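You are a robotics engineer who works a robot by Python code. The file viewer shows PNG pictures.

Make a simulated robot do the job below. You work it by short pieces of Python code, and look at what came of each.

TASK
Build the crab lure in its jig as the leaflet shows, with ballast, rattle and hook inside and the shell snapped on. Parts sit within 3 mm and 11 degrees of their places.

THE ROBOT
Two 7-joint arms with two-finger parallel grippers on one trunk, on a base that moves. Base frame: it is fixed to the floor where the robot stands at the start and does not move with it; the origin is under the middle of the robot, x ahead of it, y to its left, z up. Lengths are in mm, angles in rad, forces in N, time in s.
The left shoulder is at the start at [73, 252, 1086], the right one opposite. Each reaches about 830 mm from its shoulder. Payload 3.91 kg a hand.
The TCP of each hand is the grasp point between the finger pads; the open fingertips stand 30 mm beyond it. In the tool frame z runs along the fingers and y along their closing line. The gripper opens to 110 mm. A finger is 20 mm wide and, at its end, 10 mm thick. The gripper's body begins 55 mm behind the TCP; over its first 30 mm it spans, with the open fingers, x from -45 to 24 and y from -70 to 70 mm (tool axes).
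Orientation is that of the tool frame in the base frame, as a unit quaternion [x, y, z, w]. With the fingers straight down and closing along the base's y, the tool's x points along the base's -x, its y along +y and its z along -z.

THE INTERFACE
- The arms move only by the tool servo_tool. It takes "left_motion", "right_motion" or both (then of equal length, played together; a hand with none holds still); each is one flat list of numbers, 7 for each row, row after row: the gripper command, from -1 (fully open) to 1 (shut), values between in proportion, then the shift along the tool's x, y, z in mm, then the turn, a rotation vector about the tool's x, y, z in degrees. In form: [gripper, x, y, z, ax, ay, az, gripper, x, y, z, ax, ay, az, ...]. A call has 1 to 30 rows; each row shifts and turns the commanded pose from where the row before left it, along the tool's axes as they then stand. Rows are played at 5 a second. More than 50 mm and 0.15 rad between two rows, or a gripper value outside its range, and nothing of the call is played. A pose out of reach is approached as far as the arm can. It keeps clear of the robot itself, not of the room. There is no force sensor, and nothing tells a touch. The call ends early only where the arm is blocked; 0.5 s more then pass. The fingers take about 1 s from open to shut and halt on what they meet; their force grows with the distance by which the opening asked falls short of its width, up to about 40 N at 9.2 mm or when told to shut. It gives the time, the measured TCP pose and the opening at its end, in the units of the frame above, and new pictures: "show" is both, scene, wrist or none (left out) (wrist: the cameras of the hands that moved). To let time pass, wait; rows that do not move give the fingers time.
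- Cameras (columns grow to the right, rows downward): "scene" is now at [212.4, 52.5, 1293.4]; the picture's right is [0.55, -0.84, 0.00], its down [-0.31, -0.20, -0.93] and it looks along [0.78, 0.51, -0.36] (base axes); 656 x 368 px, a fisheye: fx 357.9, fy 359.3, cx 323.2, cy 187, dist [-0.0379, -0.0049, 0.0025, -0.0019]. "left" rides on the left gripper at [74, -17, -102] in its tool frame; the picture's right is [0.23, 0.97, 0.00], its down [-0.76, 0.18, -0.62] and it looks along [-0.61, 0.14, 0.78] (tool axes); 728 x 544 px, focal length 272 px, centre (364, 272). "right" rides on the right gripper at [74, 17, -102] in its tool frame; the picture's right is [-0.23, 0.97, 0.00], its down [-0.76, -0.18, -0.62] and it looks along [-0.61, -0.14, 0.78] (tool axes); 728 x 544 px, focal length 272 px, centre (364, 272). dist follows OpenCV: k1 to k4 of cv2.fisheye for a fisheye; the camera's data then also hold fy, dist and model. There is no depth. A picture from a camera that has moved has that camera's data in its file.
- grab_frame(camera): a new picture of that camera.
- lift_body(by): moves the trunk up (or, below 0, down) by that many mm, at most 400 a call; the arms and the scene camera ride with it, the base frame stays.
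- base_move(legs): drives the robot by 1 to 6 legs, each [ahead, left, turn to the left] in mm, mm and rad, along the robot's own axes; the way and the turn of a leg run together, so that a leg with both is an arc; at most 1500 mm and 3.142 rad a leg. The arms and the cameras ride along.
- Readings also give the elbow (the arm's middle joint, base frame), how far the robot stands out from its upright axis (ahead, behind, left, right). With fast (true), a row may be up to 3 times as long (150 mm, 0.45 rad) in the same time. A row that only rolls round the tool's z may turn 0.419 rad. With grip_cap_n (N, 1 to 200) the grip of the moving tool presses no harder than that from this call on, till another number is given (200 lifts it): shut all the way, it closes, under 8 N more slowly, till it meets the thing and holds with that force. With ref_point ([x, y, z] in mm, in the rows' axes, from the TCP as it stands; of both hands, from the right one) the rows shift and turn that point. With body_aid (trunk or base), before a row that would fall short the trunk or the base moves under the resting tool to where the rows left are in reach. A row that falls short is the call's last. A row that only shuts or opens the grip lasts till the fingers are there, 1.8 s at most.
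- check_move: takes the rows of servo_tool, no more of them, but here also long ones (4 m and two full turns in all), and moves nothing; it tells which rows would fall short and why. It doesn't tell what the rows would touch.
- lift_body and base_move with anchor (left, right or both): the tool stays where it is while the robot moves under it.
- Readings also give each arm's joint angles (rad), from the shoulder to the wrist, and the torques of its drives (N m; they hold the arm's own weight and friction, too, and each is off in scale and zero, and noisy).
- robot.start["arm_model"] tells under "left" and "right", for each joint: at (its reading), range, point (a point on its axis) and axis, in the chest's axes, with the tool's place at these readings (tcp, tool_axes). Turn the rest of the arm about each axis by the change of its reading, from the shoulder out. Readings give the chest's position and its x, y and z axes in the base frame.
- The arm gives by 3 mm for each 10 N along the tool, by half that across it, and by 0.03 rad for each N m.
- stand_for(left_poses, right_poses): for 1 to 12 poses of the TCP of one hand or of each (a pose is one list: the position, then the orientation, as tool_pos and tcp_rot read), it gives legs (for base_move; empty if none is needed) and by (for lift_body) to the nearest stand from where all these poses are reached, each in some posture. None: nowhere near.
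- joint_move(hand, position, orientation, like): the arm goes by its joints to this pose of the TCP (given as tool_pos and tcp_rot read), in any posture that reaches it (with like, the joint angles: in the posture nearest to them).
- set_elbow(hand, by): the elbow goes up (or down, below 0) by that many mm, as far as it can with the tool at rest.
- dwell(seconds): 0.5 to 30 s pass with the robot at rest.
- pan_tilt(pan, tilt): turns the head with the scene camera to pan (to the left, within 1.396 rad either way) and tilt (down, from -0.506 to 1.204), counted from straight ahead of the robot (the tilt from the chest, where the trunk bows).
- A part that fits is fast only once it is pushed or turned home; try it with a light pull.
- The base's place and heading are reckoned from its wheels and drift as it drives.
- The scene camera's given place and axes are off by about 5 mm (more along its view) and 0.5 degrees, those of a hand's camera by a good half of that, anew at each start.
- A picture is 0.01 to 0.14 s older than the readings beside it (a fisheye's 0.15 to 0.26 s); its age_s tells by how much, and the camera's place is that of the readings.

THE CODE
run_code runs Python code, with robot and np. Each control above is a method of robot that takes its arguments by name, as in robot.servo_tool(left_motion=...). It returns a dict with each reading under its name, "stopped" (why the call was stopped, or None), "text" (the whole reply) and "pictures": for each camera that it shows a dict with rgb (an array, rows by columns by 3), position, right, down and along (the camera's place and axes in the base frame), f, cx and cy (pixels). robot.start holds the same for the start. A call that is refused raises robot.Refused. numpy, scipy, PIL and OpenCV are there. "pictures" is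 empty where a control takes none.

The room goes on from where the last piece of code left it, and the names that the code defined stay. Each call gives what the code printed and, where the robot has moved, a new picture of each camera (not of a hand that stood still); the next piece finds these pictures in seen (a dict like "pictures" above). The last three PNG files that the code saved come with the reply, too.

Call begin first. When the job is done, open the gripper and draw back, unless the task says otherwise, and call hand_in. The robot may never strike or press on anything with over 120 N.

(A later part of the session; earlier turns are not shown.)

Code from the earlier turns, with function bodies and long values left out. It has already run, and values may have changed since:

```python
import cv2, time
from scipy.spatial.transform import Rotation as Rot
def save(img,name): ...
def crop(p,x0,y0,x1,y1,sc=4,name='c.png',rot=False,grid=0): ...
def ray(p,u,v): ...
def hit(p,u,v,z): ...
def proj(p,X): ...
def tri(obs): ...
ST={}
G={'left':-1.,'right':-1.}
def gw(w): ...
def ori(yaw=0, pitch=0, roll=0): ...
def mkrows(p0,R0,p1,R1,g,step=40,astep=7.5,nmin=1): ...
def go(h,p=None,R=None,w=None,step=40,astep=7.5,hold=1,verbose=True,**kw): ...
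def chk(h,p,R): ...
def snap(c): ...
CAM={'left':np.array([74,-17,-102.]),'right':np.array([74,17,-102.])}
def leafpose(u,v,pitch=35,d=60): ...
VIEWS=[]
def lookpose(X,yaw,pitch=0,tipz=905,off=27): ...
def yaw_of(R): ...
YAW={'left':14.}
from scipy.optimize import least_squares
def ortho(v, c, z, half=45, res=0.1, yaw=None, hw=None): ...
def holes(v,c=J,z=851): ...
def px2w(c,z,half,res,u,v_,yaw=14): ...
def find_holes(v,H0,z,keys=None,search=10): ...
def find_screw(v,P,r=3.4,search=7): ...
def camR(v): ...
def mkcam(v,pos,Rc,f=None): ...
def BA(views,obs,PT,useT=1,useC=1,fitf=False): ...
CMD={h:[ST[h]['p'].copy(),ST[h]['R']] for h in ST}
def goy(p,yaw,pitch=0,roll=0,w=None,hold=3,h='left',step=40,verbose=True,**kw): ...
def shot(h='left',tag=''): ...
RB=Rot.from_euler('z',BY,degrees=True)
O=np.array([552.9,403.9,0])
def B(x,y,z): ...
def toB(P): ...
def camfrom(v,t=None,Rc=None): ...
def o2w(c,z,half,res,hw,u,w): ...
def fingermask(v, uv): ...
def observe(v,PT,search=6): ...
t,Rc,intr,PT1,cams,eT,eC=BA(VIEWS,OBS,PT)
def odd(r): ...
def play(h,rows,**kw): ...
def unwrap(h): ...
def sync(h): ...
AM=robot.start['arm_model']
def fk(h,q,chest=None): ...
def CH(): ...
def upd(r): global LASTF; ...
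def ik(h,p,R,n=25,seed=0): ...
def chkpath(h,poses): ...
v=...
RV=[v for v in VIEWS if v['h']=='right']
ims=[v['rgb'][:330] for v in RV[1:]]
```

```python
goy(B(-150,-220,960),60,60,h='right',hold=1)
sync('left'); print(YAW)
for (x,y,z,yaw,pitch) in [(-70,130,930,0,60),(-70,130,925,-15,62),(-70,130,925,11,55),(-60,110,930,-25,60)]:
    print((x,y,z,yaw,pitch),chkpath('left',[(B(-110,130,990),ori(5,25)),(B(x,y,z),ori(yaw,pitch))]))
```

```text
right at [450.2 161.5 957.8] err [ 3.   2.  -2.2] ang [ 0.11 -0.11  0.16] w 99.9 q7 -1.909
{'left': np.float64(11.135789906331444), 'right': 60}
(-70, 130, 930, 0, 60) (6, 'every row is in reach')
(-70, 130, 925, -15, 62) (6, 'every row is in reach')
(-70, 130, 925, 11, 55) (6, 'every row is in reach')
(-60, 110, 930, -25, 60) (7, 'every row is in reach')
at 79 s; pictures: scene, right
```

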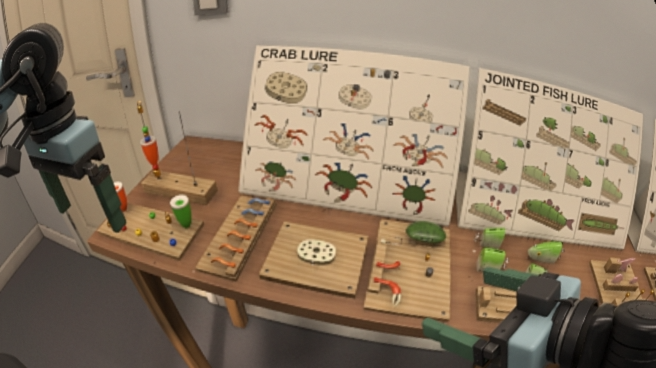

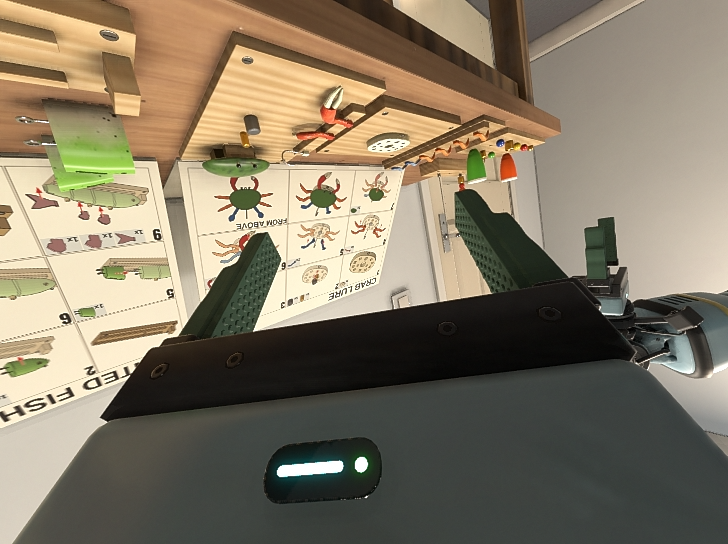

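```python
goy(B(-110,130,990),5,25,w=50,hold=1)
goy(B(-70,125,922),-5,62,hold=4); v1=shot(tag='lprof1')
goy(B(-10,115,925),0,60,hold=4); v2=shot(tag='lprof2')
print(ST['left']['q'])
crop(v1,220,0,560,220,4,'a.png',rot=True)
crop(v2,220,0,560,220,4,'b.png',rot=True)
```

```text
left at [418.8 512.6 989.2] err [-1.5  1.8 -0.8] ang [0.03 0.02 0.17] w 50.3 q7 -2.068
left at [461.6 513.7 922.4] err [1.1 0.3 0.4] ang [-0.09  0.19 -0.41] w 50.3 q7 -1.773
left at [521.1 512.9 927.4] err [-0.2 -2.   2.4] ang [-0.08 -0.16 -0.31] w 50.3 q7 -1.66
[-0.897, 2.115, 1.194, 2.149, -2.758, 0.885, -1.66]
at 84 s; pictures: scene, left, a.png, b.png
```

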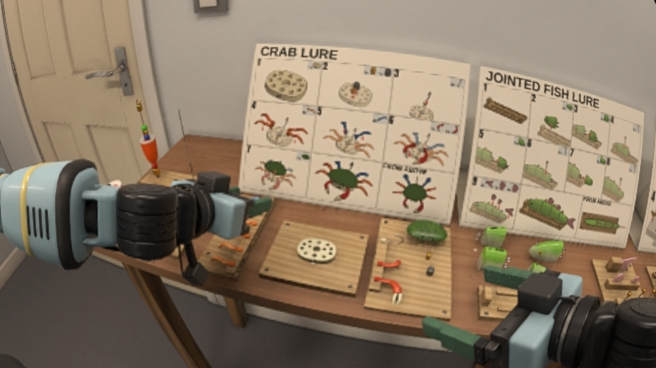

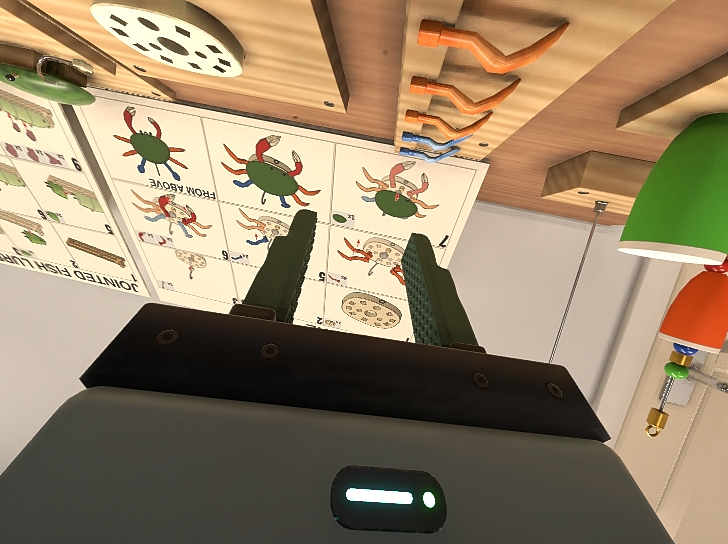

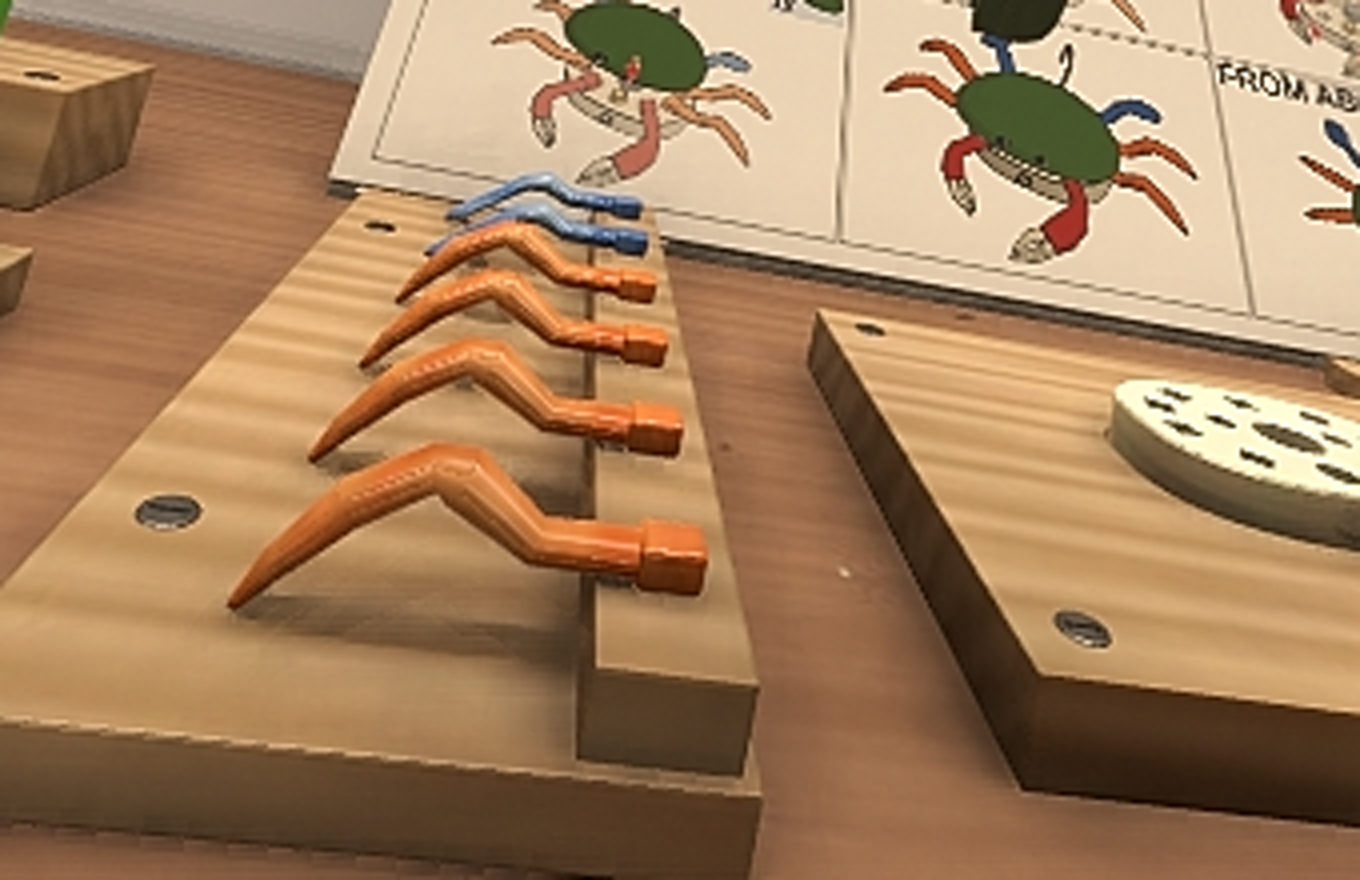

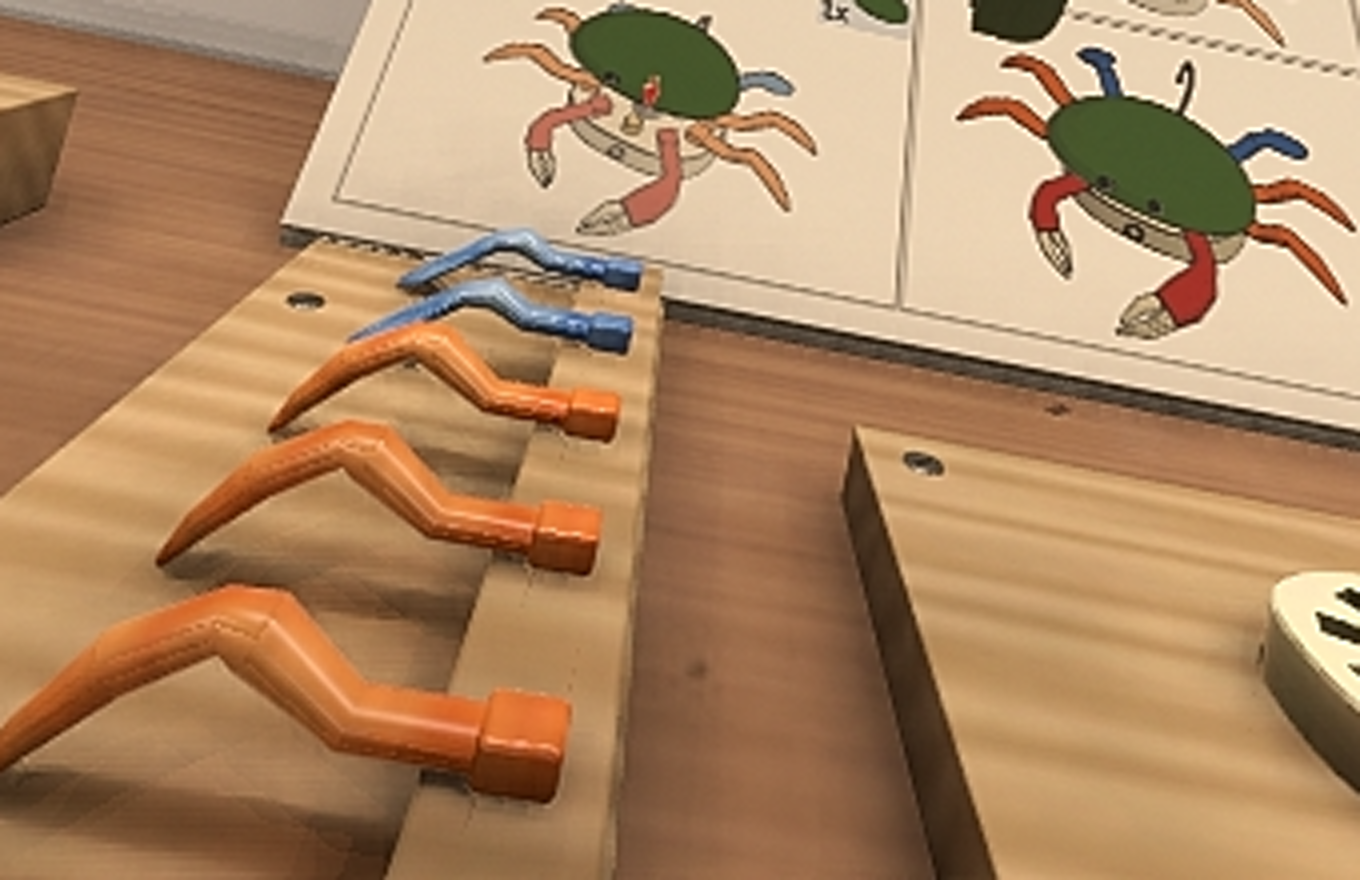

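```python
goy(B(-40,60,970),11,20,hold=0)
N0=len(VIEWS)
goy(B(10,0,905),11,0,w=100,hold=5); shot(tag='f100')
FW=[]
for w in (110,70,40,20,8,0):
    goy(CMD['left'][0],11,0,w=w,hold=6); FW.append(shot(tag=f'f{w}'))
ims=[cv2.resize(v['rgb'][170:290,220:500],None,fx=2.5,fy=2.5,interpolation=cv2.INTER_CUBIC) for v in FW]
save(np.vstack([np.hstack(ims[i:i+2]) for i in range(0,len(ims),2)]),'a.png')
for v in FW: print(v['tp'],v['position'],v['w'])
```

```text
left at [500.2 453.7 971.1] err [-2.1 -1.6  1.1] ang [ 0.17 -0.12 -0.02] w 50.3 q7 -1.965
NOTE None ['left hand out of reach, approached as far as the arm can: row 2 (row 2: joint 2 at its end (1 is at the shoulder); short by 24.0 mm and 0.07 rad)']
Traceback (most recent call last):
  File "code26", line 4, in <module>
    goy(B(10,0,905),11,0,w=100,hold=5); shot(tag='f100')
    ~~~^^^^^^^^^^^^^^^^^^^^^^^^^^^^^^^
  File "code14", line 23, in goy
    r=play(h,rows+[[G[h],0,0,0,0,0,0]]*hold,**kw); YAW[h]=yaw
  File "code18", line 16, in play
    raise RuntimeError('move incomplete')
RuntimeError: move incomplete
at 86 s; pictures: scene, left
```

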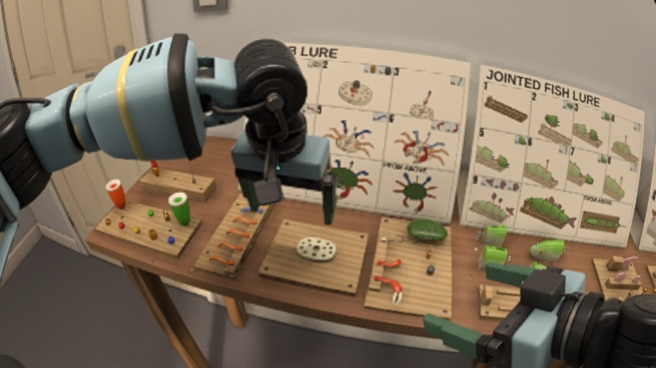

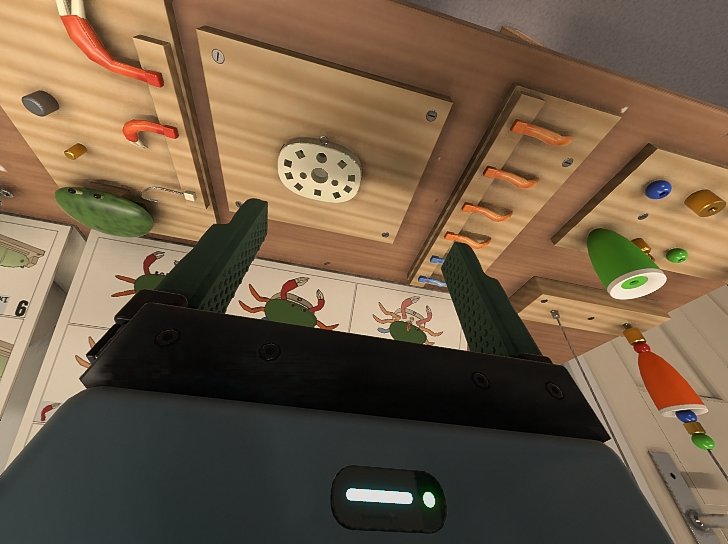

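```python
print(ST['left']['q'],LASTF['chest position'],LASTF['trunk travel left (down, up)'],toB(LASTF['left_elbow']))
def manifold(h,p,R,ch=None,n=30):
    rg=np.array(AM[h]['range']); rs=np.random.RandomState(1); out=[]; ch=ch or CH()
    for i in range(n):
        def f(q):
            a,b,_=fk(h,q,ch); return np.r_[(a-p)/10,(b*R.inv()).as_rotvec()*30]
        s=least_squares(f,rs.uniform(rg[:,0],rg[:,1]),bounds=(rg[:,0],rg[:,1]),max_nfev=40)
        if np.linalg.norm(s.fun)<0.1: out.append(s.x)
    out.sort(key=lambda q:q[0])
    for q in out: print(q.round(2),'margin',np.minimum(q-rg[:,0],rg[:,1]-q)[:6].min().round(2),'elbow',toB(fk(h,q,ch)[2][3]).round())
manifold('left',B(0,0,875),ori(140,0))
```

```text
[-0.895, 2.562, 1.531, 1.641, -1.628, 1.499, -2.08] [46.8, 179.3, 1092.4] [-349.0, 165.0] [-234.11008675  285.1129553  1118.7       ]
[ 1.82  0.35 -1.14  1.35 -1.92  1.81  0.  ] margin 0.19 elbow [-211.  216. 1001.]
[ 2.13  0.4  -1.65  1.34 -1.54  1.5   0.05] margin 0.5 elbow [-205.  230. 1085.]
[ 2.21  0.39 -1.79  1.34 -1.44  1.42  0.05] margin 0.59 elbow [-205.  227. 1108.]
at 86 s; pictures: none, as the robot has not moved
```

```python
goy(B(-60,60,1000),11,10,hold=0); goy(B(-230,220,1080),11,0,hold=1)
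print(ST['left']['q'])
pt=B(-200,120,1060)
manifold('left',pt,ori(11,0),n=16)
try:
    r=upd(robot.joint_move(hand='left',position=[float(x) for x in pt],orientation=[float(x) for x in ori(11,0).as_quat()],like=[2.1,0.7,-1.4,1.9,-1.3,1.7,-2.0]))
    print(r['text'])
except robot.Refused as e: print(e)
sync('left')
```

```text
left at [480.  450.7 999.4] err [-2.6 -0.8 -0.6] ang [ 0.02 -0.49 -0.17] w 100.5 q7 -2.044
left at [ 282.8  575.3 1079. ] err [-2.6 -1.1 -1. ] ang [-0.46 -0.04 -0.33] w 100.5 q7 -2.183
[-0.52, 1.861, 1.62, 2.159, -1.122, 1.923, -2.183]
[ 0.15  2.39  0.68  2.13  2.28 -1.29  0.89] margin 0.17 elbow [-406.  340. 1316.]
[ 0.27  2.54  0.49  2.13  2.42 -1.16  0.76] margin 0.03 elbow [-426.  305. 1352.]
[ 2.15  0.92 -1.06  2.13  1.9  -2.01  1.29] margin 0.0 elbow [-303.  376. 1111.]
[ 2.7   0.98 -1.72  2.13  2.03 -1.69  1.15] margin 0.27 elbow [-348.  386. 1201.]
t: 95.8
left_tool_pos: [332.8, 484.5, 1059.2]
left_tcp_rot: [-0.096, 0.995, 0.0, -0.001]
left_gripper_width: 100.5
left_joint angles: [0.026, 2.274, 0.942, 2.101, -0.925, 1.489, -2.145]
left_joint torques: [11.78, 5.43, 6.52, -2.2, 0.12, -0.15, -0.03]
left_elbow: [101.2, 689.9, 1257.6]
right_tool_pos: [450.3, 161.0, 957.8]
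right_tcp_rot: [-0.434, 0.749, 0.251, 0.434]
right_gripper_width: 99.9
right_joint angles: [2.501, 0.972, -2.019, 2.475, -2.557, 0.616, -1.904]
right_joint torques: [8.35, -1.78, 5.04, -0.33, -0.38, -0.12, 0.0]
right_elbow: [360.2, -281.7, 1126.7]
trunk travel left (down, up): [-350.0, 164.0]
robot x, y, heading: [-4.8, 169.3, 0.191]
stands out: [515.0, 311.0, 566.0, 584.0]
chest position: [49.7, 178.8, 1075.1]
chest axes: [[0.8312, 0.1629, -0.5315], [-0.1922, 0.9813, 0.0002], [0.5217, 0.102, 0.847]]
head pan, tilt: [0.251, 0.649]
at 96 s; pictures: scene, left
```

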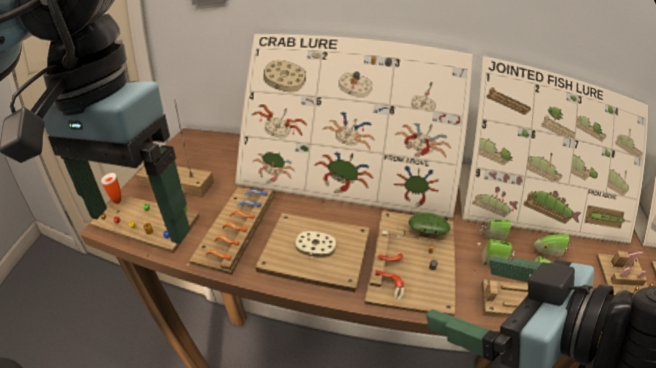

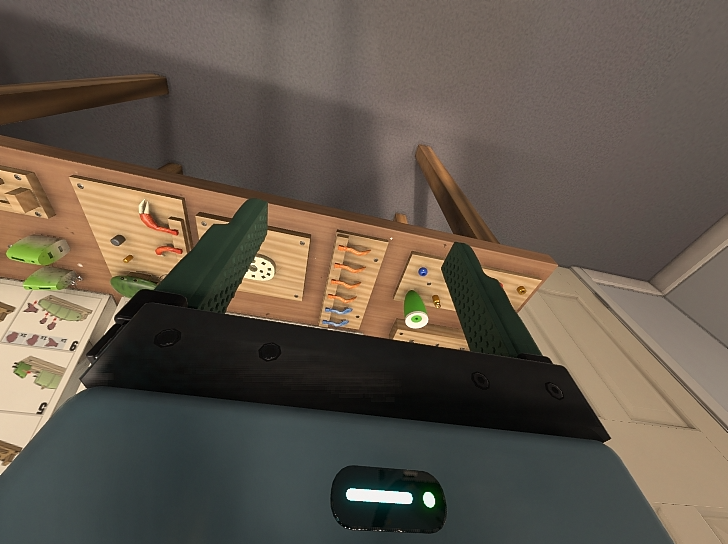

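```python
def ik_like(h,p,R,q0,ch=None,wreg=0.05):
    rg=np.array(AM[h]['range']); ch=ch or CH(); q0=np.clip(np.array(q0,float),rg[:,0]+1e-3,rg[:,1]-1e-3)
    def f(q):
        a,b,_=fk(h,q,ch); return np.r_[(a-p)/10,(b*R.inv()).as_rotvec()*30,wreg*(q-q0)]
    s=least_squares(f,q0,bounds=(rg[:,0],rg[:,1]),max_nfev=60); q=s.x
    return q,np.linalg.norm(s.fun[:6]),np.minimum(q-rg[:,0],rg[:,1]-q).min()
for pt,R in [(B(-140,120,1040),ori(40,25)),(B(-170,150,1020),ori(40,25)),(B(-120,120,1020),ori(60,10))]:
    q,e,m=ik_like('left',pt,R,[2.2,0.7,-1.6,1.9,-1.5,1.5,-1.5]); print(q.round(2),e,m)
for pt,yaw in [(B(0,0,875),11),(B(0,0,875),290),(B(70,-170,875),101),(B(-40,-120,870),281),(B(-60,140,875),101),(B(90,140,875),101)]:
    q,e,m=ik_like('left',pt,ori(yaw),[2.2,0.4,-1.7,1.4,-1.5,1.5,np.radians(yaw-140)]); print(toB(pt).round(),yaw,q.round(2),round(e,3),round(m,2))
```

```text
[ 2.53  0.9  -1.52  2.19 -1.59  1.82 -1.39] 5.505157483069963e-05 0.1910502195299859
[ 2.49  1.04 -1.5   2.33 -1.6   1.81 -1.39] 7.185645501821187e-05 0.1824101479942306
[ 2.48  0.85 -1.55  1.96 -1.41  1.81 -1.18] 5.527634803981063e-05 0.200512935237791
[  0.   0. 875.] 11 [ 2.21  0.41 -1.69  1.36 -1.49  1.5  -2.2 ] 0.0 0.51
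[  0.   0. 875.] 290 [ 2.21  0.41 -1.69  1.36 -1.49  1.5   2.67] 0.0 0.33
[  70. -170.  875.] 101 [ 2.14 -0.38 -1.66  0.19 -1.48  1.54 -1.01] 1.504 0.02
[ -40. -120.  870.] 281 [ 2.2   0.16 -1.68  1.34 -1.49  1.49  2.74] 0.0 0.26
[-60. 140. 875.] 101 [ 2.23  0.85 -1.71  1.73 -1.51  1.5  -0.69] 0.0 0.51
[ 90. 140. 875.] 101 [ 2.18  0.41 -1.68  0.82 -1.48  1.53 -1.17] 0.0 0.48
at 96 s; pictures: none, as the robot has not moved
```

```python
pt=B(-140,120,1040)
try:
    r=upd(robot.joint_move(hand='left',position=[float(x) for x in pt],orientation=[float(x) for x in ori(40,25).as_quat()],like=[2.53,0.9,-1.52,2.19,-1.59,1.82,-1.39]))
    print(r['text'])
except robot.Refused as e: print(e)
sync('left')
```

```text
t: 101.7
left_tool_pos: [393.3, 495.4, 1039.5]
left_tcp_rot: [-0.334, 0.917, 0.074, 0.203]
left_gripper_width: 100.5
left_joint angles: [2.482, 0.892, -1.461, 2.192, -1.6, 1.848, -1.388]
left_joint torques: [13.33, -2.32, 7.52, -1.03, -0.15, 0.06, -0.1]
left_elbow: [185.5, 707.0, 1146.6]
right_tool_pos: [450.2, 161.2, 957.8]
right_tcp_rot: [-0.434, 0.749, 0.251, 0.432]
right_gripper_width: 99.9
right_joint angles: [2.503, 0.972, -2.021, 2.475, -2.557, 0.616, -1.902]
right_joint torques: [8.04, -2.48, 4.94, -0.45, -0.38, -0.09, 0.03]
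right_elbow: [360.2, -281.7, 1126.7]
trunk travel left (down, up): [-327.0, 187.0]
robot x, y, heading: [-4.8, 169.3, 0.191]
stands out: [515.0, 311.0, 559.0, 584.0]
chest position: [49.6, 179.0, 1075.0]
chest axes: [[0.8312, 0.1628, -0.5316], [-0.1922, 0.9813, 0.0], [0.5217, 0.1022, 0.847]]
head pan, tilt: [0.251, 0.649]
at 102 s; pictures: scene, left
```

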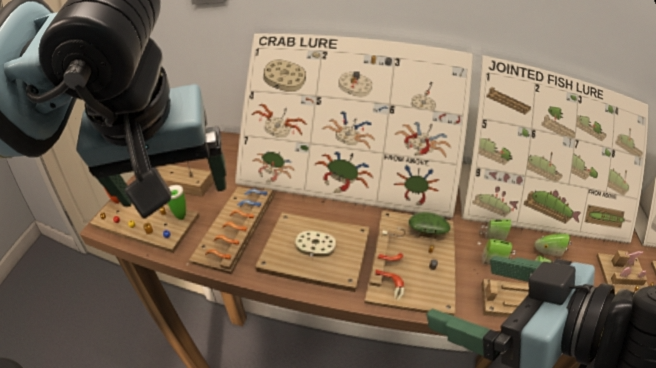

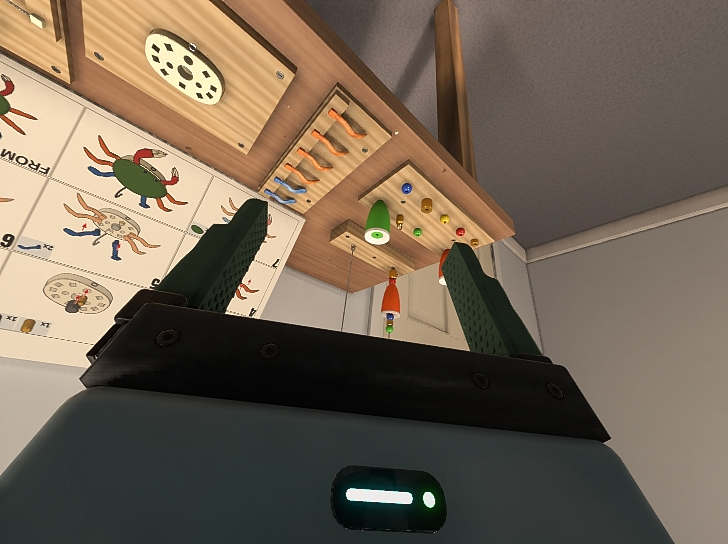

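```python
r=upd(robot.base_move(legs=[[30,-70,0]])); print(odd(r),r['robot x, y, heading']); sync('left');sync('right')
print(toB(ST['left']['p']),toB(ST['right']['p']))
N0=len(VIEWS)
goy(B(-10,10,960),11,0,hold=0)
goy(B(10,0,905),11,0,w=100,hold=5); shot(tag='f100'); print(ST['left']['q'])
FW=[]
for w in (110,70,40,20,8,0):
    goy(CMD['left'][0],11,0,w=w,hold=6); FW.append(shot(tag=f'f{w}'))
ims=[cv2.resize(v['rgb'][170:290,220:500],None,fx=2.5,fy=2.5,interpolation=cv2.INTER_CUBIC) for v in FW]
save(np.vstack([np.hstack(ims[i:i+2]) for i in range(0,len(ims),2)]),'a.png')
for v in FW: print(v['tp'],v['position'],v['w'])
```

```text
[] [32.1, 104.6, 0.185]
[-109.09986948   49.01457416 1039.4       ] [-116.85271834 -290.03631189  959.        ]
left at [540.1 411.2 960. ] err [-1.1 -0.6  0. ] ang [-0.09 -0.24 -0.22] w 100.5 q7 -2.197
left at [564.5 405.7 906.9] err [ 1.8 -0.1  1.9] ang [ 0.11  0.01 -0.09] w 100.5 q7 -2.236
[2.15, 0.607, -1.552, 1.511, -1.55, 1.611, -2.236]
left at [564.5 405.7 907. ] err [ 1.8 -0.1  2. ] ang [ 0.11  0.01 -0.09] w 110.1 q7 -2.236
left at [564.5 405.7 907. ] err [ 1.8 -0.1  2. ] ang [ 0.11  0.01 -0.09] w 70.0 q7 -2.236
left at [564.5 405.7 907. ] err [ 1.8 -0.1  2. ] ang [ 0.11  0.01 -0.09] w 40.1 q7 -2.236
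left at [564.5 405.7 907. ] err [ 1.8 -0.1  2. ] ang [ 0.11  0.01 -0.09] w 20.1 q7 -2.236
left at [564.5 405.7 907. ] err [ 1.8 -0.1  2. ] ang [ 0.11  0.01 -0.09] w 7.9 q7 -2.236
left at [564.5 405.7 907. ] err [ 1.8 -0.1  2. ] ang [ 0.11  0.01 -0.09] w 0.0 q7 -2.236
[564.5 405.7 907. ] [ 495.9  375.8 1009.6] 110.1
[564.5 405.7 907. ] [ 495.9  375.8 1009.6] 70.0
[564.5 405.7 907. ] [ 495.9  375.8 1009.6] 40.1
[564.5 405.7 907. ] [ 495.9  375.8 1009.6] 20.1
[564.5 405.7 907. ] [ 495.9  375.8 1009.6] 7.9
[564.5 405.7 907. ] [ 495.9  375.8 1009.6] 0.0
at 118 s; pictures: scene, right, left, a.png
```

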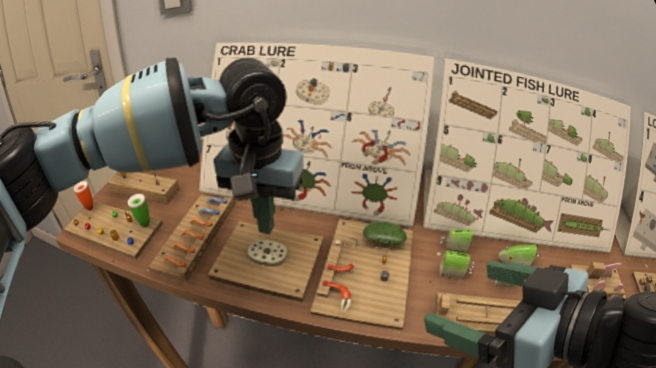

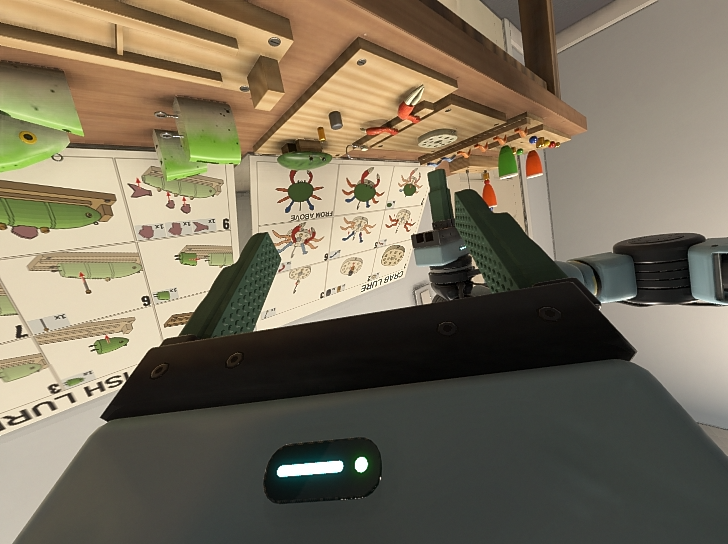

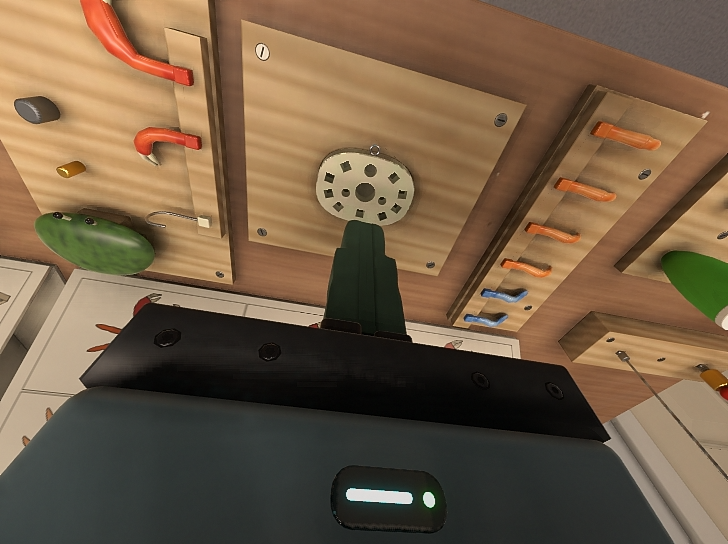

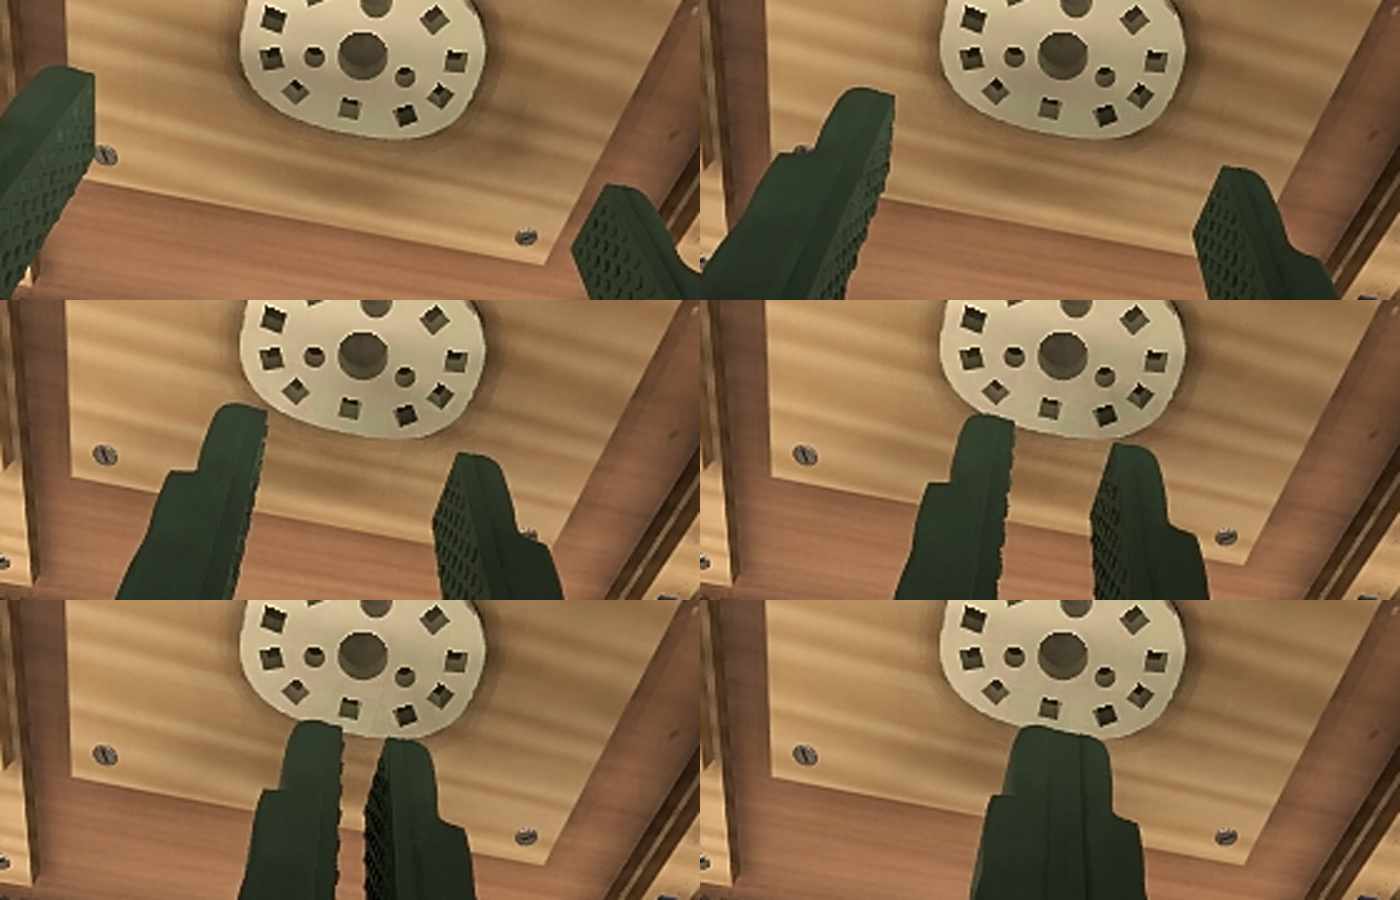

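```python
CT,CR=t.copy(),Rc
def toolcam(t,Rc):
    M=Rc.as_matrix(); return dict(position=np.array(t),right=M[:,0],down=M[:,1],along=M[:,2],f=272.2,cx=364.,cy=272.)
def zoom(v,uv,half=20,sc=10,marks=(),lines=()):
    x0=int(round(uv[0]))-half;y0=int(round(uv[1]))-half
    im=cv2.copyMakeBorder(v['rgb'],200,200,200,200,cv2.BORDER_CONSTANT)
    c=cv2.resize(im[y0+200:y0+200+2*half,x0+200:x0+200+2*half],None,fx=sc,fy=sc,interpolation=cv2.INTER_CUBIC).copy()
    f=lambda p:(int(round(((p[0]-x0+.5)*sc-.5)*16)),int(round(((p[1]-y0+.5)*sc-.5)*16)))
    for m in marks: cv2.circle(c,f(m),2*16,(0,255,255),-1,cv2.LINE_AA,4)
    for L in lines:
        col=(255,0,255)
        if isinstance(L,tuple): L,col=L
        for a,b in zip(L[:-1],L[1:]): cv2.line(c,f(a),f(b),col,1,cv2.LINE_AA,4)
    cv2.putText(c,f'{x0},{y0}',(2,12),0,0.45,(255,255,0),1)
    return c
def tile(ims,n):
    ims=list(ims)
    while len(ims)%n: ims.append(ims[0]*0)
    return np.vstack([np.hstack(ims[i:i+n]) for i in range(0,len(ims),n)])
tc=toolcam(CT,CR); ims=[]
for s in (-1,1):
  for v in FW[:3]:
    y=s*v['w']/2
    L=proj(tc,[(10,y,10),(10,y,30),(-10,y,30),(-10,y,10)]); L2=proj(tc,[(10,y,30),(10,y+10*s,30),(10,y+10*s,10)])
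    ims.append(zoom(v,proj(tc,(0,y,30))[0],23,10,lines=[L,L2]))
save(tile(ims,3),'a.png')
```

```text
at 118 s; pictures: a.png
```

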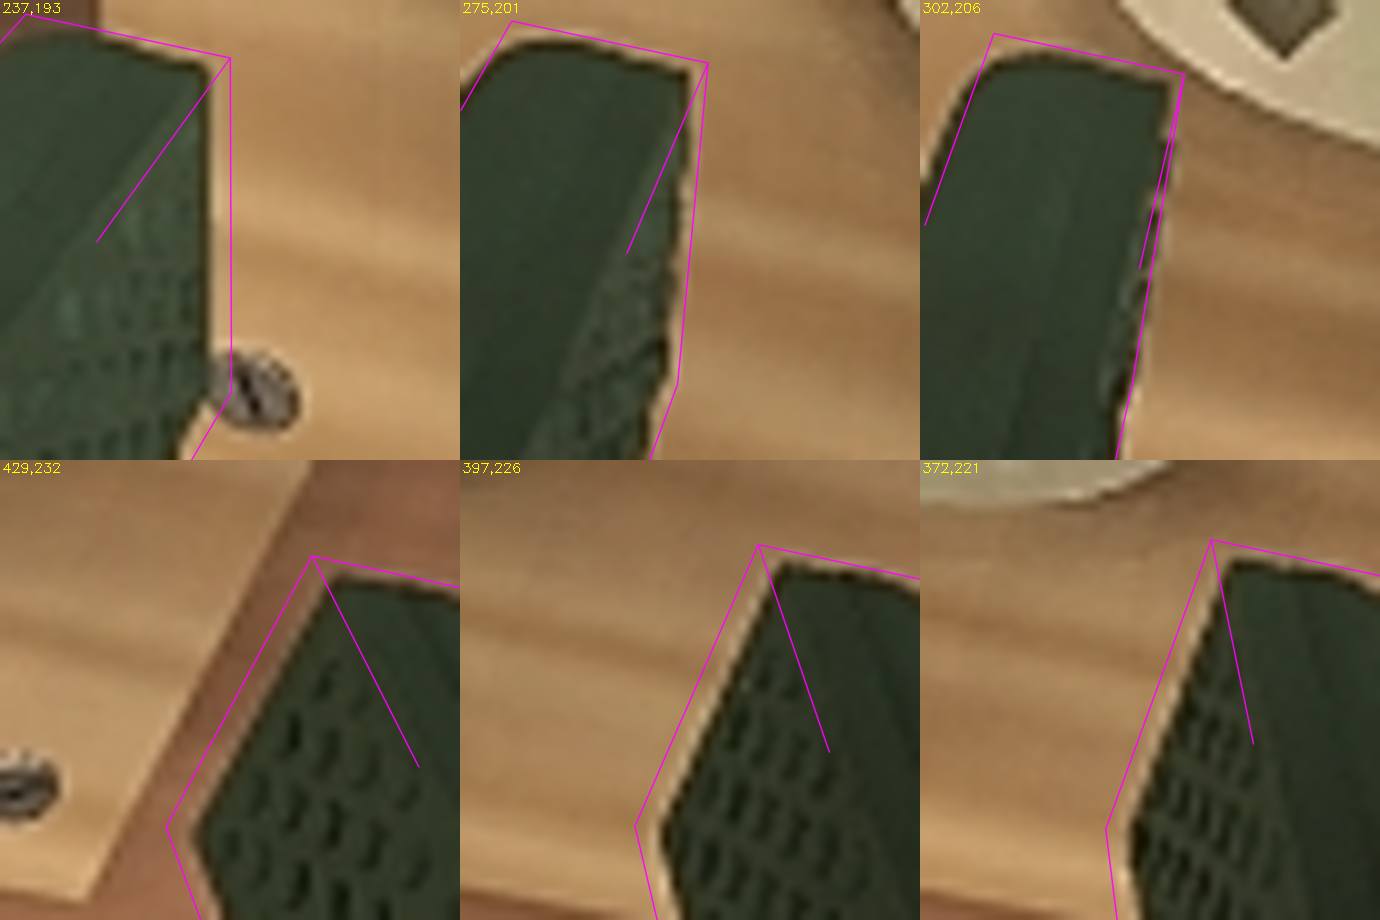

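```python
near=[(-1,110.1,257.35,199.35),(-1,70,297.55,207.85),(-1,40.1,326.45,214.15),(1,110.1,461.85,243.05),(1,70,428.65,235.75),(1,40.1,402.45,230.35)]
far=[(-1,70,295.35,238.),(1,110.1,447.65,269.15),(1,70,416.25,263.15),(1,40.1,392.25,258.55)]
def fitf(tc):
    def f(x):
        r=[proj(tc,(x[0],x[2]+s*(w/2+x[4]),x[3]))[0]-(u,v) for s,w,u,v in near]+[(proj(tc,(x[1],x[2]+s*(w/2+x[4]),x[3]))[0]-(u,v))*.5 for s,w,u,v in far]
        return np.concatenate(r)
    s=least_squares(f,[10,-10,0,30,0]); print(s.x.round(2),np.sqrt(np.diag(np.linalg.inv(s.jac.T@s.jac))).round(2)*.2,s.fun.round(1))
fitf(tc)
```

```text
[ 9.98 -9.11  0.17 28.43  0.77] [0.2   0.286 0.062 0.376 0.116] [ 0.   0.   0.   0.1  0.  -0.1  0.1 -0.1 -0.2  0.1  0.1 -0.  -0.3  0.5  0.  -0.1  0.1 -0.2 -0.  -0.2]
at 118 s; pictures: none, as the robot has not moved
```

```python
NC=N0
goy(B(10,0,890),11,0,w=60,hold=5); shot(tag='c0')
SM=[VIEWS[-1]]
for d in [(0.3,0,0),(0.3,0,0),(0.3,0,0),(-0.5,0,0),(-0.5,0,0),(0,0.5,0),(0,0.5,0),(0,-0.5,0),(0,-0.5,0),(0,0,-1),(0,0,-1),(0,0,-5),(0,0,5),(0,0,2)]:
    goy(CMD['left'][0]+RB.apply(d),11,0,hold=3,verbose=False); SM.append(shot(tag='small'))
for x,y,z,yaw in [(0,20,885,101),(-20,0,885,191),(0,-20,885,281),(20,-50,925,281),(-30,40,925,191),(30,30,925,101),(0,-60,900,40)]:
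    goy(B(x,y,z),yaw,0,hold=4); shot(tag=f'c{yaw}')
print(ST['left']['q'])
```

```text
left at [564.6 405.7 891.9] err [ 1.9 -0.1  1.9] ang [ 0.25 -0.21 -0.09] w 59.8 q7 -2.236
left at [548.8 421.9 885.2] err [-0.3 -1.6  0.2] ang [-0.07 -0.09 -0.04] w 59.8 q7 -0.665
left at [533.8 399.9 885. ] err [ 0.5 -0.2  0. ] ang [ 0.13 -0.1  -0.09] w 59.8 q7 0.995
left at [557.5 383.1 883.9] err [ 0.8 -1.2 -1.1] ang [ 0.07  0.09 -0.13] w 59.8 q7 2.538
left at [581.7 357.8 924. ] err [-0.3 -0.8 -1. ] ang [ 0.07  0.09 -0.13] w 59.8 q7 2.515
left at [515.6 435.8 925.4] err [-0.3 -1.7  0.4] ang [-0.22 -0.14  0.14] w 59.8 q7 0.944
left at [577.  440.8 925.6] err [0.3 1.8 0.6] ang [-0.18  0.15  0.12] w 59.8 q7 -0.775
left at [565.2 346.9 900.9] err [1.  1.9 0.9] ang [-0.11 -0.04  0.13] w 59.8 q7 -1.609
[2.103, 0.492, -1.52, 1.513, -1.583, 1.614, -1.609]
at 152 s; pictures: scene, left
```

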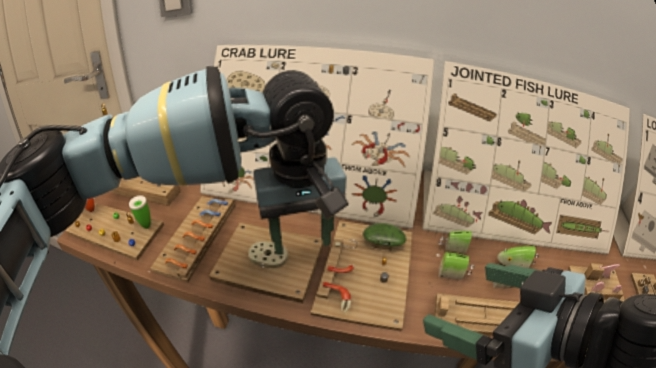

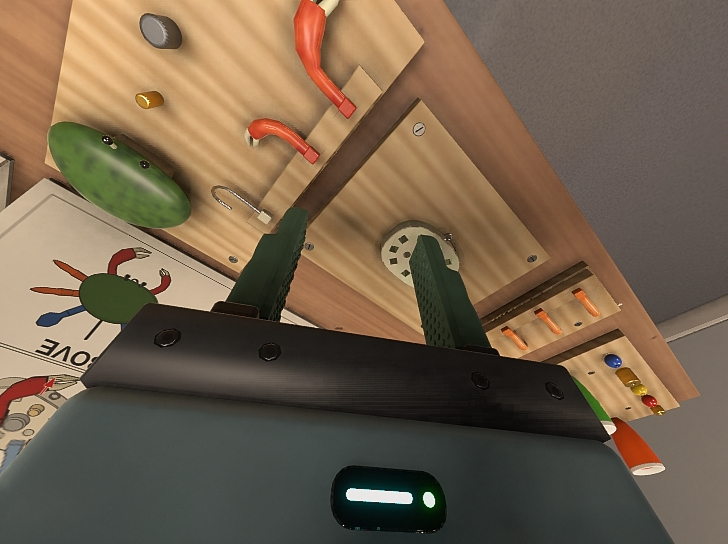

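```python
ZT=842.0
LM={k:np.array([x,y,ZT]) for k,(x,y) in dict(ballast=(0,0),rattle=(-14,0),hook=(15,0),padL=(13.5,15),padR=(13.5,-15),legL2=(6,22.5),legR2=(6,-22.5),legL1=(-4,23.5),legR1=(-4,-23.5),clawL=(-13,15),clawR=(-13,-15),pinL=(3,12),pinR=(3,-12)).items()}
HK=list(LM)
for k in ['sBL','sBR','sFL','sFR','rBL','rFR','lF']: LM[k]=toB(PT1[k])-[0.08,0.12,0.15]
LM['lB']=np.array([74.,175.3,830.2]); SCK=[k for k in LM if k not in HK]
_ortho=ortho
def ortho(v,c,z,half=45,res=0.1,yaw=0,hw=None): return _ortho(v,c,z,half,res,yaw,hw)
RNOM={h:Rot.concatenate([v['tR'].inv()*camR(v) for v in VIEWS if v['h']==h]).mean() for h in CAM}
MT={'left':[np.array([77.6,-16.6,-100.2]),CR],'right':[CAM['right'].copy(),RNOM['right']]}
for i,v in enumerate(VIEWS): v['F']=0 if i<20 else (1 if i<NC else 2)
FR={f:np.array([553.0,404.0,0.15,10.9]) for f in (0,1,2)}
def readpose(v):
    h=v['h']; Rt2=camR(v)*RNOM[h].inv(); Rt=Rot.concatenate([v['tR'],Rt2]).mean(); pt=(v['tp']+v['position']-Rt.apply(CAM[h]))/2
    return pt,Rt
def tobench(pt,Rt,F):
    Rb=Rot.from_euler('z',F[3],degrees=True); return Rb.inv().apply(pt-F[:3]),Rb.inv()*Rt
def camat(v,pt,Rt,mt=None):
    t,Rc=mt or MT[v['h']]; c=mkcam(v,pt+Rt.apply(t),Rt*Rc,272.2); c['cx']=363.5;c['cy']=271.5; c['T']=pt;c['Rt']=Rt; return c
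def prior(v): return camat(v,*tobench(*readpose(v),FR[v['F']]))
def observe(c,search=6,hk=None,sk=None):
    o={}
    ks=[k for k in (HK if hk is None else hk) if not fingermask2(c,proj(c,LM[k])[0])]
    if len(ks)>=3:
        f=find_holes(c,{k:LM[k] for k in HK},ZT,ks,search=search)
        for k in ks:
            A0={'ballast':126,'rattle':43,'pinL':21.5,'pinR':21.5}.get(k,27)
            if 0.8<f[k][1]/A0<1.2: o[k]=f[k][0]
    for k in (SCK if sk is None else sk):
        uv=proj(c,LM[k])[0]
        if fingermask2(c,uv) or (LM[k]-c['position'])@c['along']<20: continue
        try:
            uv,ok,_=find_screw(c,LM[k],search=search)
            if ok:o[k]=uv
        except Exception as e: pass
    return o
def fingermask2(v,uv):
    u,w=int(round(uv[0])),int(round(uv[1]))
    if not(8<u<720 and 8<w<536): return True
    if v['h']=='left' and w>296+(u-140)*0.125 and 60<u<620: return True
    if v['h']=='right' and w>272+(580-u)*0.15 and 100<u<660: return True
    pa=v['rgb'][w-5:w+6,u-5:u+6].astype(float).reshape(-1,3)
    return ((pa[:,1]>pa[:,0]*1.15)&(pa[:,1]>25)).mean()>0.08
for v in VIEWS:
    v['obs']=observe(prior(v),search=10 if v['F'] else 5)
    c=prior(v); e=[toB(O)*0+hit(c,*uv,LM[k][2])[:2].tolist().__add__([0])-LM[k]*[1,1,0] for k,uv in v['obs'].items()]
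    if v['F']: print(v['tag'],v['F'],len(v['obs']),np.round(np.median(e,0),1)[:2] if e else '',np.round(np.std(e,0),1)[:2] if e else '')
```

```text
rprof1 1 15 [-7.6 -7.6] [0.9 2.8]
r-10,-150,925,20,62 1 9 [-2.3 -6.1] [0.2 0.4]
r-30,-90,925,50,62 1 13 [-3.6 -8.4] [0.5 0.6]
r-70,-20,915,30,70 1 7 [10.4 -5.1] [8.4 2.5]
r-20,-20,950,45,35 1 15 [-1.9 -4. ] [0.6 0.5]
r-30,-130,935,40,30 1 15 [-1.5 -6.5] [0.4 0.9]
r-120,-110,940,60,60 1 13 [-5.2 -8.9] [0.4 0.4]
lprof1 1 14 [-4.1  4. ] [0.4 1. ]
lprof2 1 13 [-0.9  2.7] [0.1 0.2]
f100 2 16 [ 1.  -0.3] [0.2 0.2]
f110 2 16 [ 1.  -0.3] [0.2 0.2]
f70 2 15 [ 1.  -0.3] [0.1 0.2]
f40 2 16 [ 1.  -0.3] [0.1 0.2]
f20 2 17 [ 1.  -0.3] [0.2 0.2]
f8 2 17 [ 1.  -0.4] [0.2 0.2]
f0 2 17 [ 1.  -0.3] [0.2 0.2]
c0 2 15 [1.5 0.4] [0.1 0.1]
small 2 15 [1.5 0.4] [0.1 0.1]
small 2 15 [1.5 0.4] [0.1 0.1]
small 2 16 [1.3 0.4] [0.2 0.3]
small 2 15 [1.  0.2] [0.2 0.2]
small 2 15 [0.7 0.2] [0.1 0.1]
small 2 15 [-0.3  0.1] [0.2 0.2]
small 2 15 [0.4 0.1] [0.1 0.2]
small 2 15 [0.5 0.2] [0.1 0.2]
small 2 15 [ 1.9 -0.4] [0.2 0.2]
small 2 15 [1.4 0.8] [0.2 0.2]
small 2 15 [1.5 0.2] [0.1 0. ]
small 2 16 [ 1.  -0.4] [0.2 0.3]
small 2 15 [ 1.3 -0.4] [0.2 0.2]
small 2 15 [ 0.1 -0.4] [0.1 0.2]
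c101 2 14 [ 0.8 -0. ] [0.1 0.2]
c191 2 16 [ 1.4 -0.4] [0.2 0.3]
c281 2 14 [ 1.4 -0.1] [0.2 0.4]
c281 2 15 [ 0.9 -0.7] [0.1 0.1]
c191 2 18 [-0.3 -1. ] [0.1 0.1]
c101 2 16 [0.7 0.3] [0.1 0.1]
c40 2 8 [ 0.8 -0.5] [0.3 0.5]
at 152 s; pictures: none, as the robot has not moved
```

```python
from scipy.sparse import lil_matrix
def BA2(views):
    nv=len(views); sk=SCK
    def unpack(x):
        mt={'left':(x[0:3],RNOM['left']*Rot.from_rotvec(x[3:6])),'right':(x[6:9],RNOM['right']*Rot.from_rotvec(x[9:12]))}
        fr=x[12:24].reshape(3,4); S=x[24:24+3*len(sk)].reshape(-1,3); fg=x[24+3*len(sk):27+3*len(sk)]; D=x[27+3*len(sk):].reshape(nv,6)
        return mt,fr,S,fg,D
    rp=[readpose(v) for v in views]
    def resv(i,mt,fr,lm,D):
        v=views[i]; pt,Rt=tobench(*rp[i],fr[v['F']]); c=camat(v,pt+D[i,:3],Rot.from_rotvec(D[i,3:])*Rt,mt[v['h']])
        ks=list(v['obs']); e=proj(c,[lm[k] for k in ks])-np.array([v['obs'][k] for k in ks])
        sg=0.15 if (v['h']=='left' and 'prof' not in v['tag']) else 0.25
        return np.r_[e.ravel()/sg,D[i,:3]/0.5,D[i,3:]/0.0013],c
    def res(x):
        mt,fr,S,fg,D=unpack(x); lm=dict(LM); lm.update(zip(sk,S))
        tc=toolcam(*mt['left']); tc['cx']=363.5; tc['cy']=271.5
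        r=[(proj(tc,(fg[0],s*(w/2+fg[2]),fg[1]))[0]-(u,v))/.25 for s,w,u,v in near]+[(proj(tc,(-fg[0],s*(w/2+fg[2]),fg[1]))[0]-(u,v))/.5 for s,w,u,v in far]
        r+=[[(fg[1]-30)/1.0],(x[0:3]-CAM['left'])/3,x[3:6]/.006,(x[6:9]-CAM['right'])/3,x[9:12]/.006,(S-np.array([LM[k] for k in sk])).ravel()/5]
        return np.concatenate(r+[resv(i,mt,fr,lm,D)[0] for i in range(nv)])
    x0=np.r_[MT['left'][0],(RNOM['left'].inv()*MT['left'][1]).as_rotvec(),MT['right'][0],(RNOM['right'].inv()*MT['right'][1]).as_rotvec(),np.array([FR[f] for f in range(3)]).ravel(),np.array([LM[k] for k in sk]).ravel(),9.5,30,0.7,np.zeros(6*nv)]
    r0=res(x0); ng=len(x0)-6*nv; sp=lil_matrix((len(r0),len(x0)),dtype=int); sp[:,:ng]=1
    lens=[2*len(v['obs'])+6 for v in views]; a=len(r0)-sum(lens)
    for i,l in enumerate(lens): sp[a:a+l,ng+6*i:ng+6*i+6]=1; a+=l
    from scipy.optimize._numdiff import approx_derivative, group_columns
    sp=sp.tocsr(); grp=group_columns(sp)
    jac=lambda x: approx_derivative(res,x,method='2-point',abs_step=1e-6,sparsity=(sp,grp)).toarray()
    s=least_squares(res,x0,jac=jac,loss='cauchy',f_scale=2.5,x_scale='jac',max_nfev=40)
    mt,fr,S,fg,D=unpack(s.x); sd=np.sqrt(np.diag(np.linalg.pinv(s.jac.T@s.jac)))
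    print('mount',s.x[:12].round(4),sd[:12].round(4)); print('frames',fr.round(2)); print('finger',fg.round(2)); print(S.round(2))
    lm=dict(LM); lm.update(zip(sk,S))
    return mt,fr,lm,D,[resv(i,mt,fr,lm,D) for i in range(nv)]
use=[v for v in VIEWS if len(v['obs'])>=3 and v['tag'] not in('f110','f70','f40','f20','f8','f0','r-70,-20,915,30,70')]
mt,fr,lm,D,rv=BA2(use)
for v,d,(r,c) in zip(use,D,rv):
    if v['F']: print(v['tag'],d[:3].round(2),np.degrees(d[3:]).round(2),np.sqrt(np.mean(r[:-6]**2)).round(1))
```

```text
mount [  77.9741  -16.891  -100.615    -0.0026    0.0013   -0.0042   72.5201   18.581  -103.3821    0.0014    0.007    -0.0016] [0.1361 0.1011 0.5086 0.0005 0.0006 0.0007 0.5159 0.5986 0.5406 0.0015 0.0019 0.0011]
frames [[553.   404.07  -0.54  11.14]
 [553.1  404.43  -1.15  11.06]
 [553.84 403.98  -0.62  11.07]]
finger [ 9.65 29.45  0.95]
[[  49.71   66.01  833.74]
 [  49.68  -66.07  833.63]
 [ -56.19   65.88  834.  ]
 [ -55.93  -65.94  833.99]
 [ 102.79 -101.96  829.61]
 [ -73.26 -211.96  829.83]
 [ -49.19  175.87  830.1 ]
 [  77.93  175.59  830.9 ]]
rprof1 [-0.17 -0.04 -0.18] [-0.   -0.01  0.01] 0.4
r-10,-150,925,20,62 [-0.16 -0.33 -0.62] [-0.04  0.01  0.01] 0.3
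r-30,-90,925,50,62 [-0.12  0.22  0.06] [ 0. -0.  0.] 0.3
r-20,-20,950,45,35 [0.26 0.31 0.21] [-0.02 -0.02 -0.02] 0.4
r-30,-130,935,40,30 [-0.02 -0.01  0.17] [ 0.04  0.03 -0.01] 1.3
r-120,-110,940,60,60 [0.08 0.11 0.01] [-0.01  0.   -0.  ] 0.4
lprof1 [0.34 0.07 0.53] [ 0.   -0.    0.02] 0.8
lprof2 [-0.12 -0.38 -0.13] [-0.01  0.01  0.02] 0.2
f100 [-0.04  0.36  0.12] [ 0.03 -0.02 -0.01] 0.8
c0 [-0.4  -0.3  -0.32] [-0.    0.   -0.01] 0.4
small [-0.45 -0.29 -0.32] [ 0.01  0.   -0.01] 0.3
small [-0.44 -0.3  -0.38] [0. 0. 0.] 0.4
small [-0.38 -0.28  0.08] [-0.04  0.    0.02] 0.3
small [-0.09 -0.1   0.15] [ 0.01  0.01 -0.  ] 0.4
small [ 0.36 -0.07 -0.25] [ 0.01 -0.01  0.01] 0.4
small [ 1.1  -0.06  0.37] [ 0.01 -0.01  0.01] 0.3
small [0.54 0.02 0.01] [-0.01  0.    0.02] 0.4
small [ 0.46 -0.17  0.04] [ 0.01 -0.    0.03] 0.4
small [-1.07  0.45  0.18] [0.01 0.02 0.01] 0.5
small [-0.6  -0.71  0.42] [-0.02  0.01 -0.  ] 0.5
small [-0.19 -0.01 -0.79] [-0.02  0.02  0.01] 0.3
small [-0.08  0.43  0.12] [ 0.02  0.02 -0.01] 0.4
small [-0.39  0.44  0.09] [ 0.01 -0.    0.03] 0.4
small [0.85 0.5  0.01] [-0.01 -0.02  0.01] 0.5
c101 [-0.26 -0.11  0.26] [-0.    0.    0.01] 0.3
c191 [-0.71 -0.06 -0.01] [0.   0.05 0.01] 0.8
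c281 [-0.51  0.26  1.14] [-0.05  0.05  0.03] 0.7
c281 [ 0.38 -0.03 -0.4 ] [ 0.02  0.01 -0.04] 0.6
c191 [ 0.46  0.4  -1.08] [0.01 0.04 0.01] 0.8
c101 [ 0.06 -0.13  0.02] [-0.02 -0.   -0.03] 0.3
c40 [-0.16  0.24  0.42] [ 0.   -0.02 -0.12] 1.4
at 152 s; pictures: none, as the robot has not moved
```

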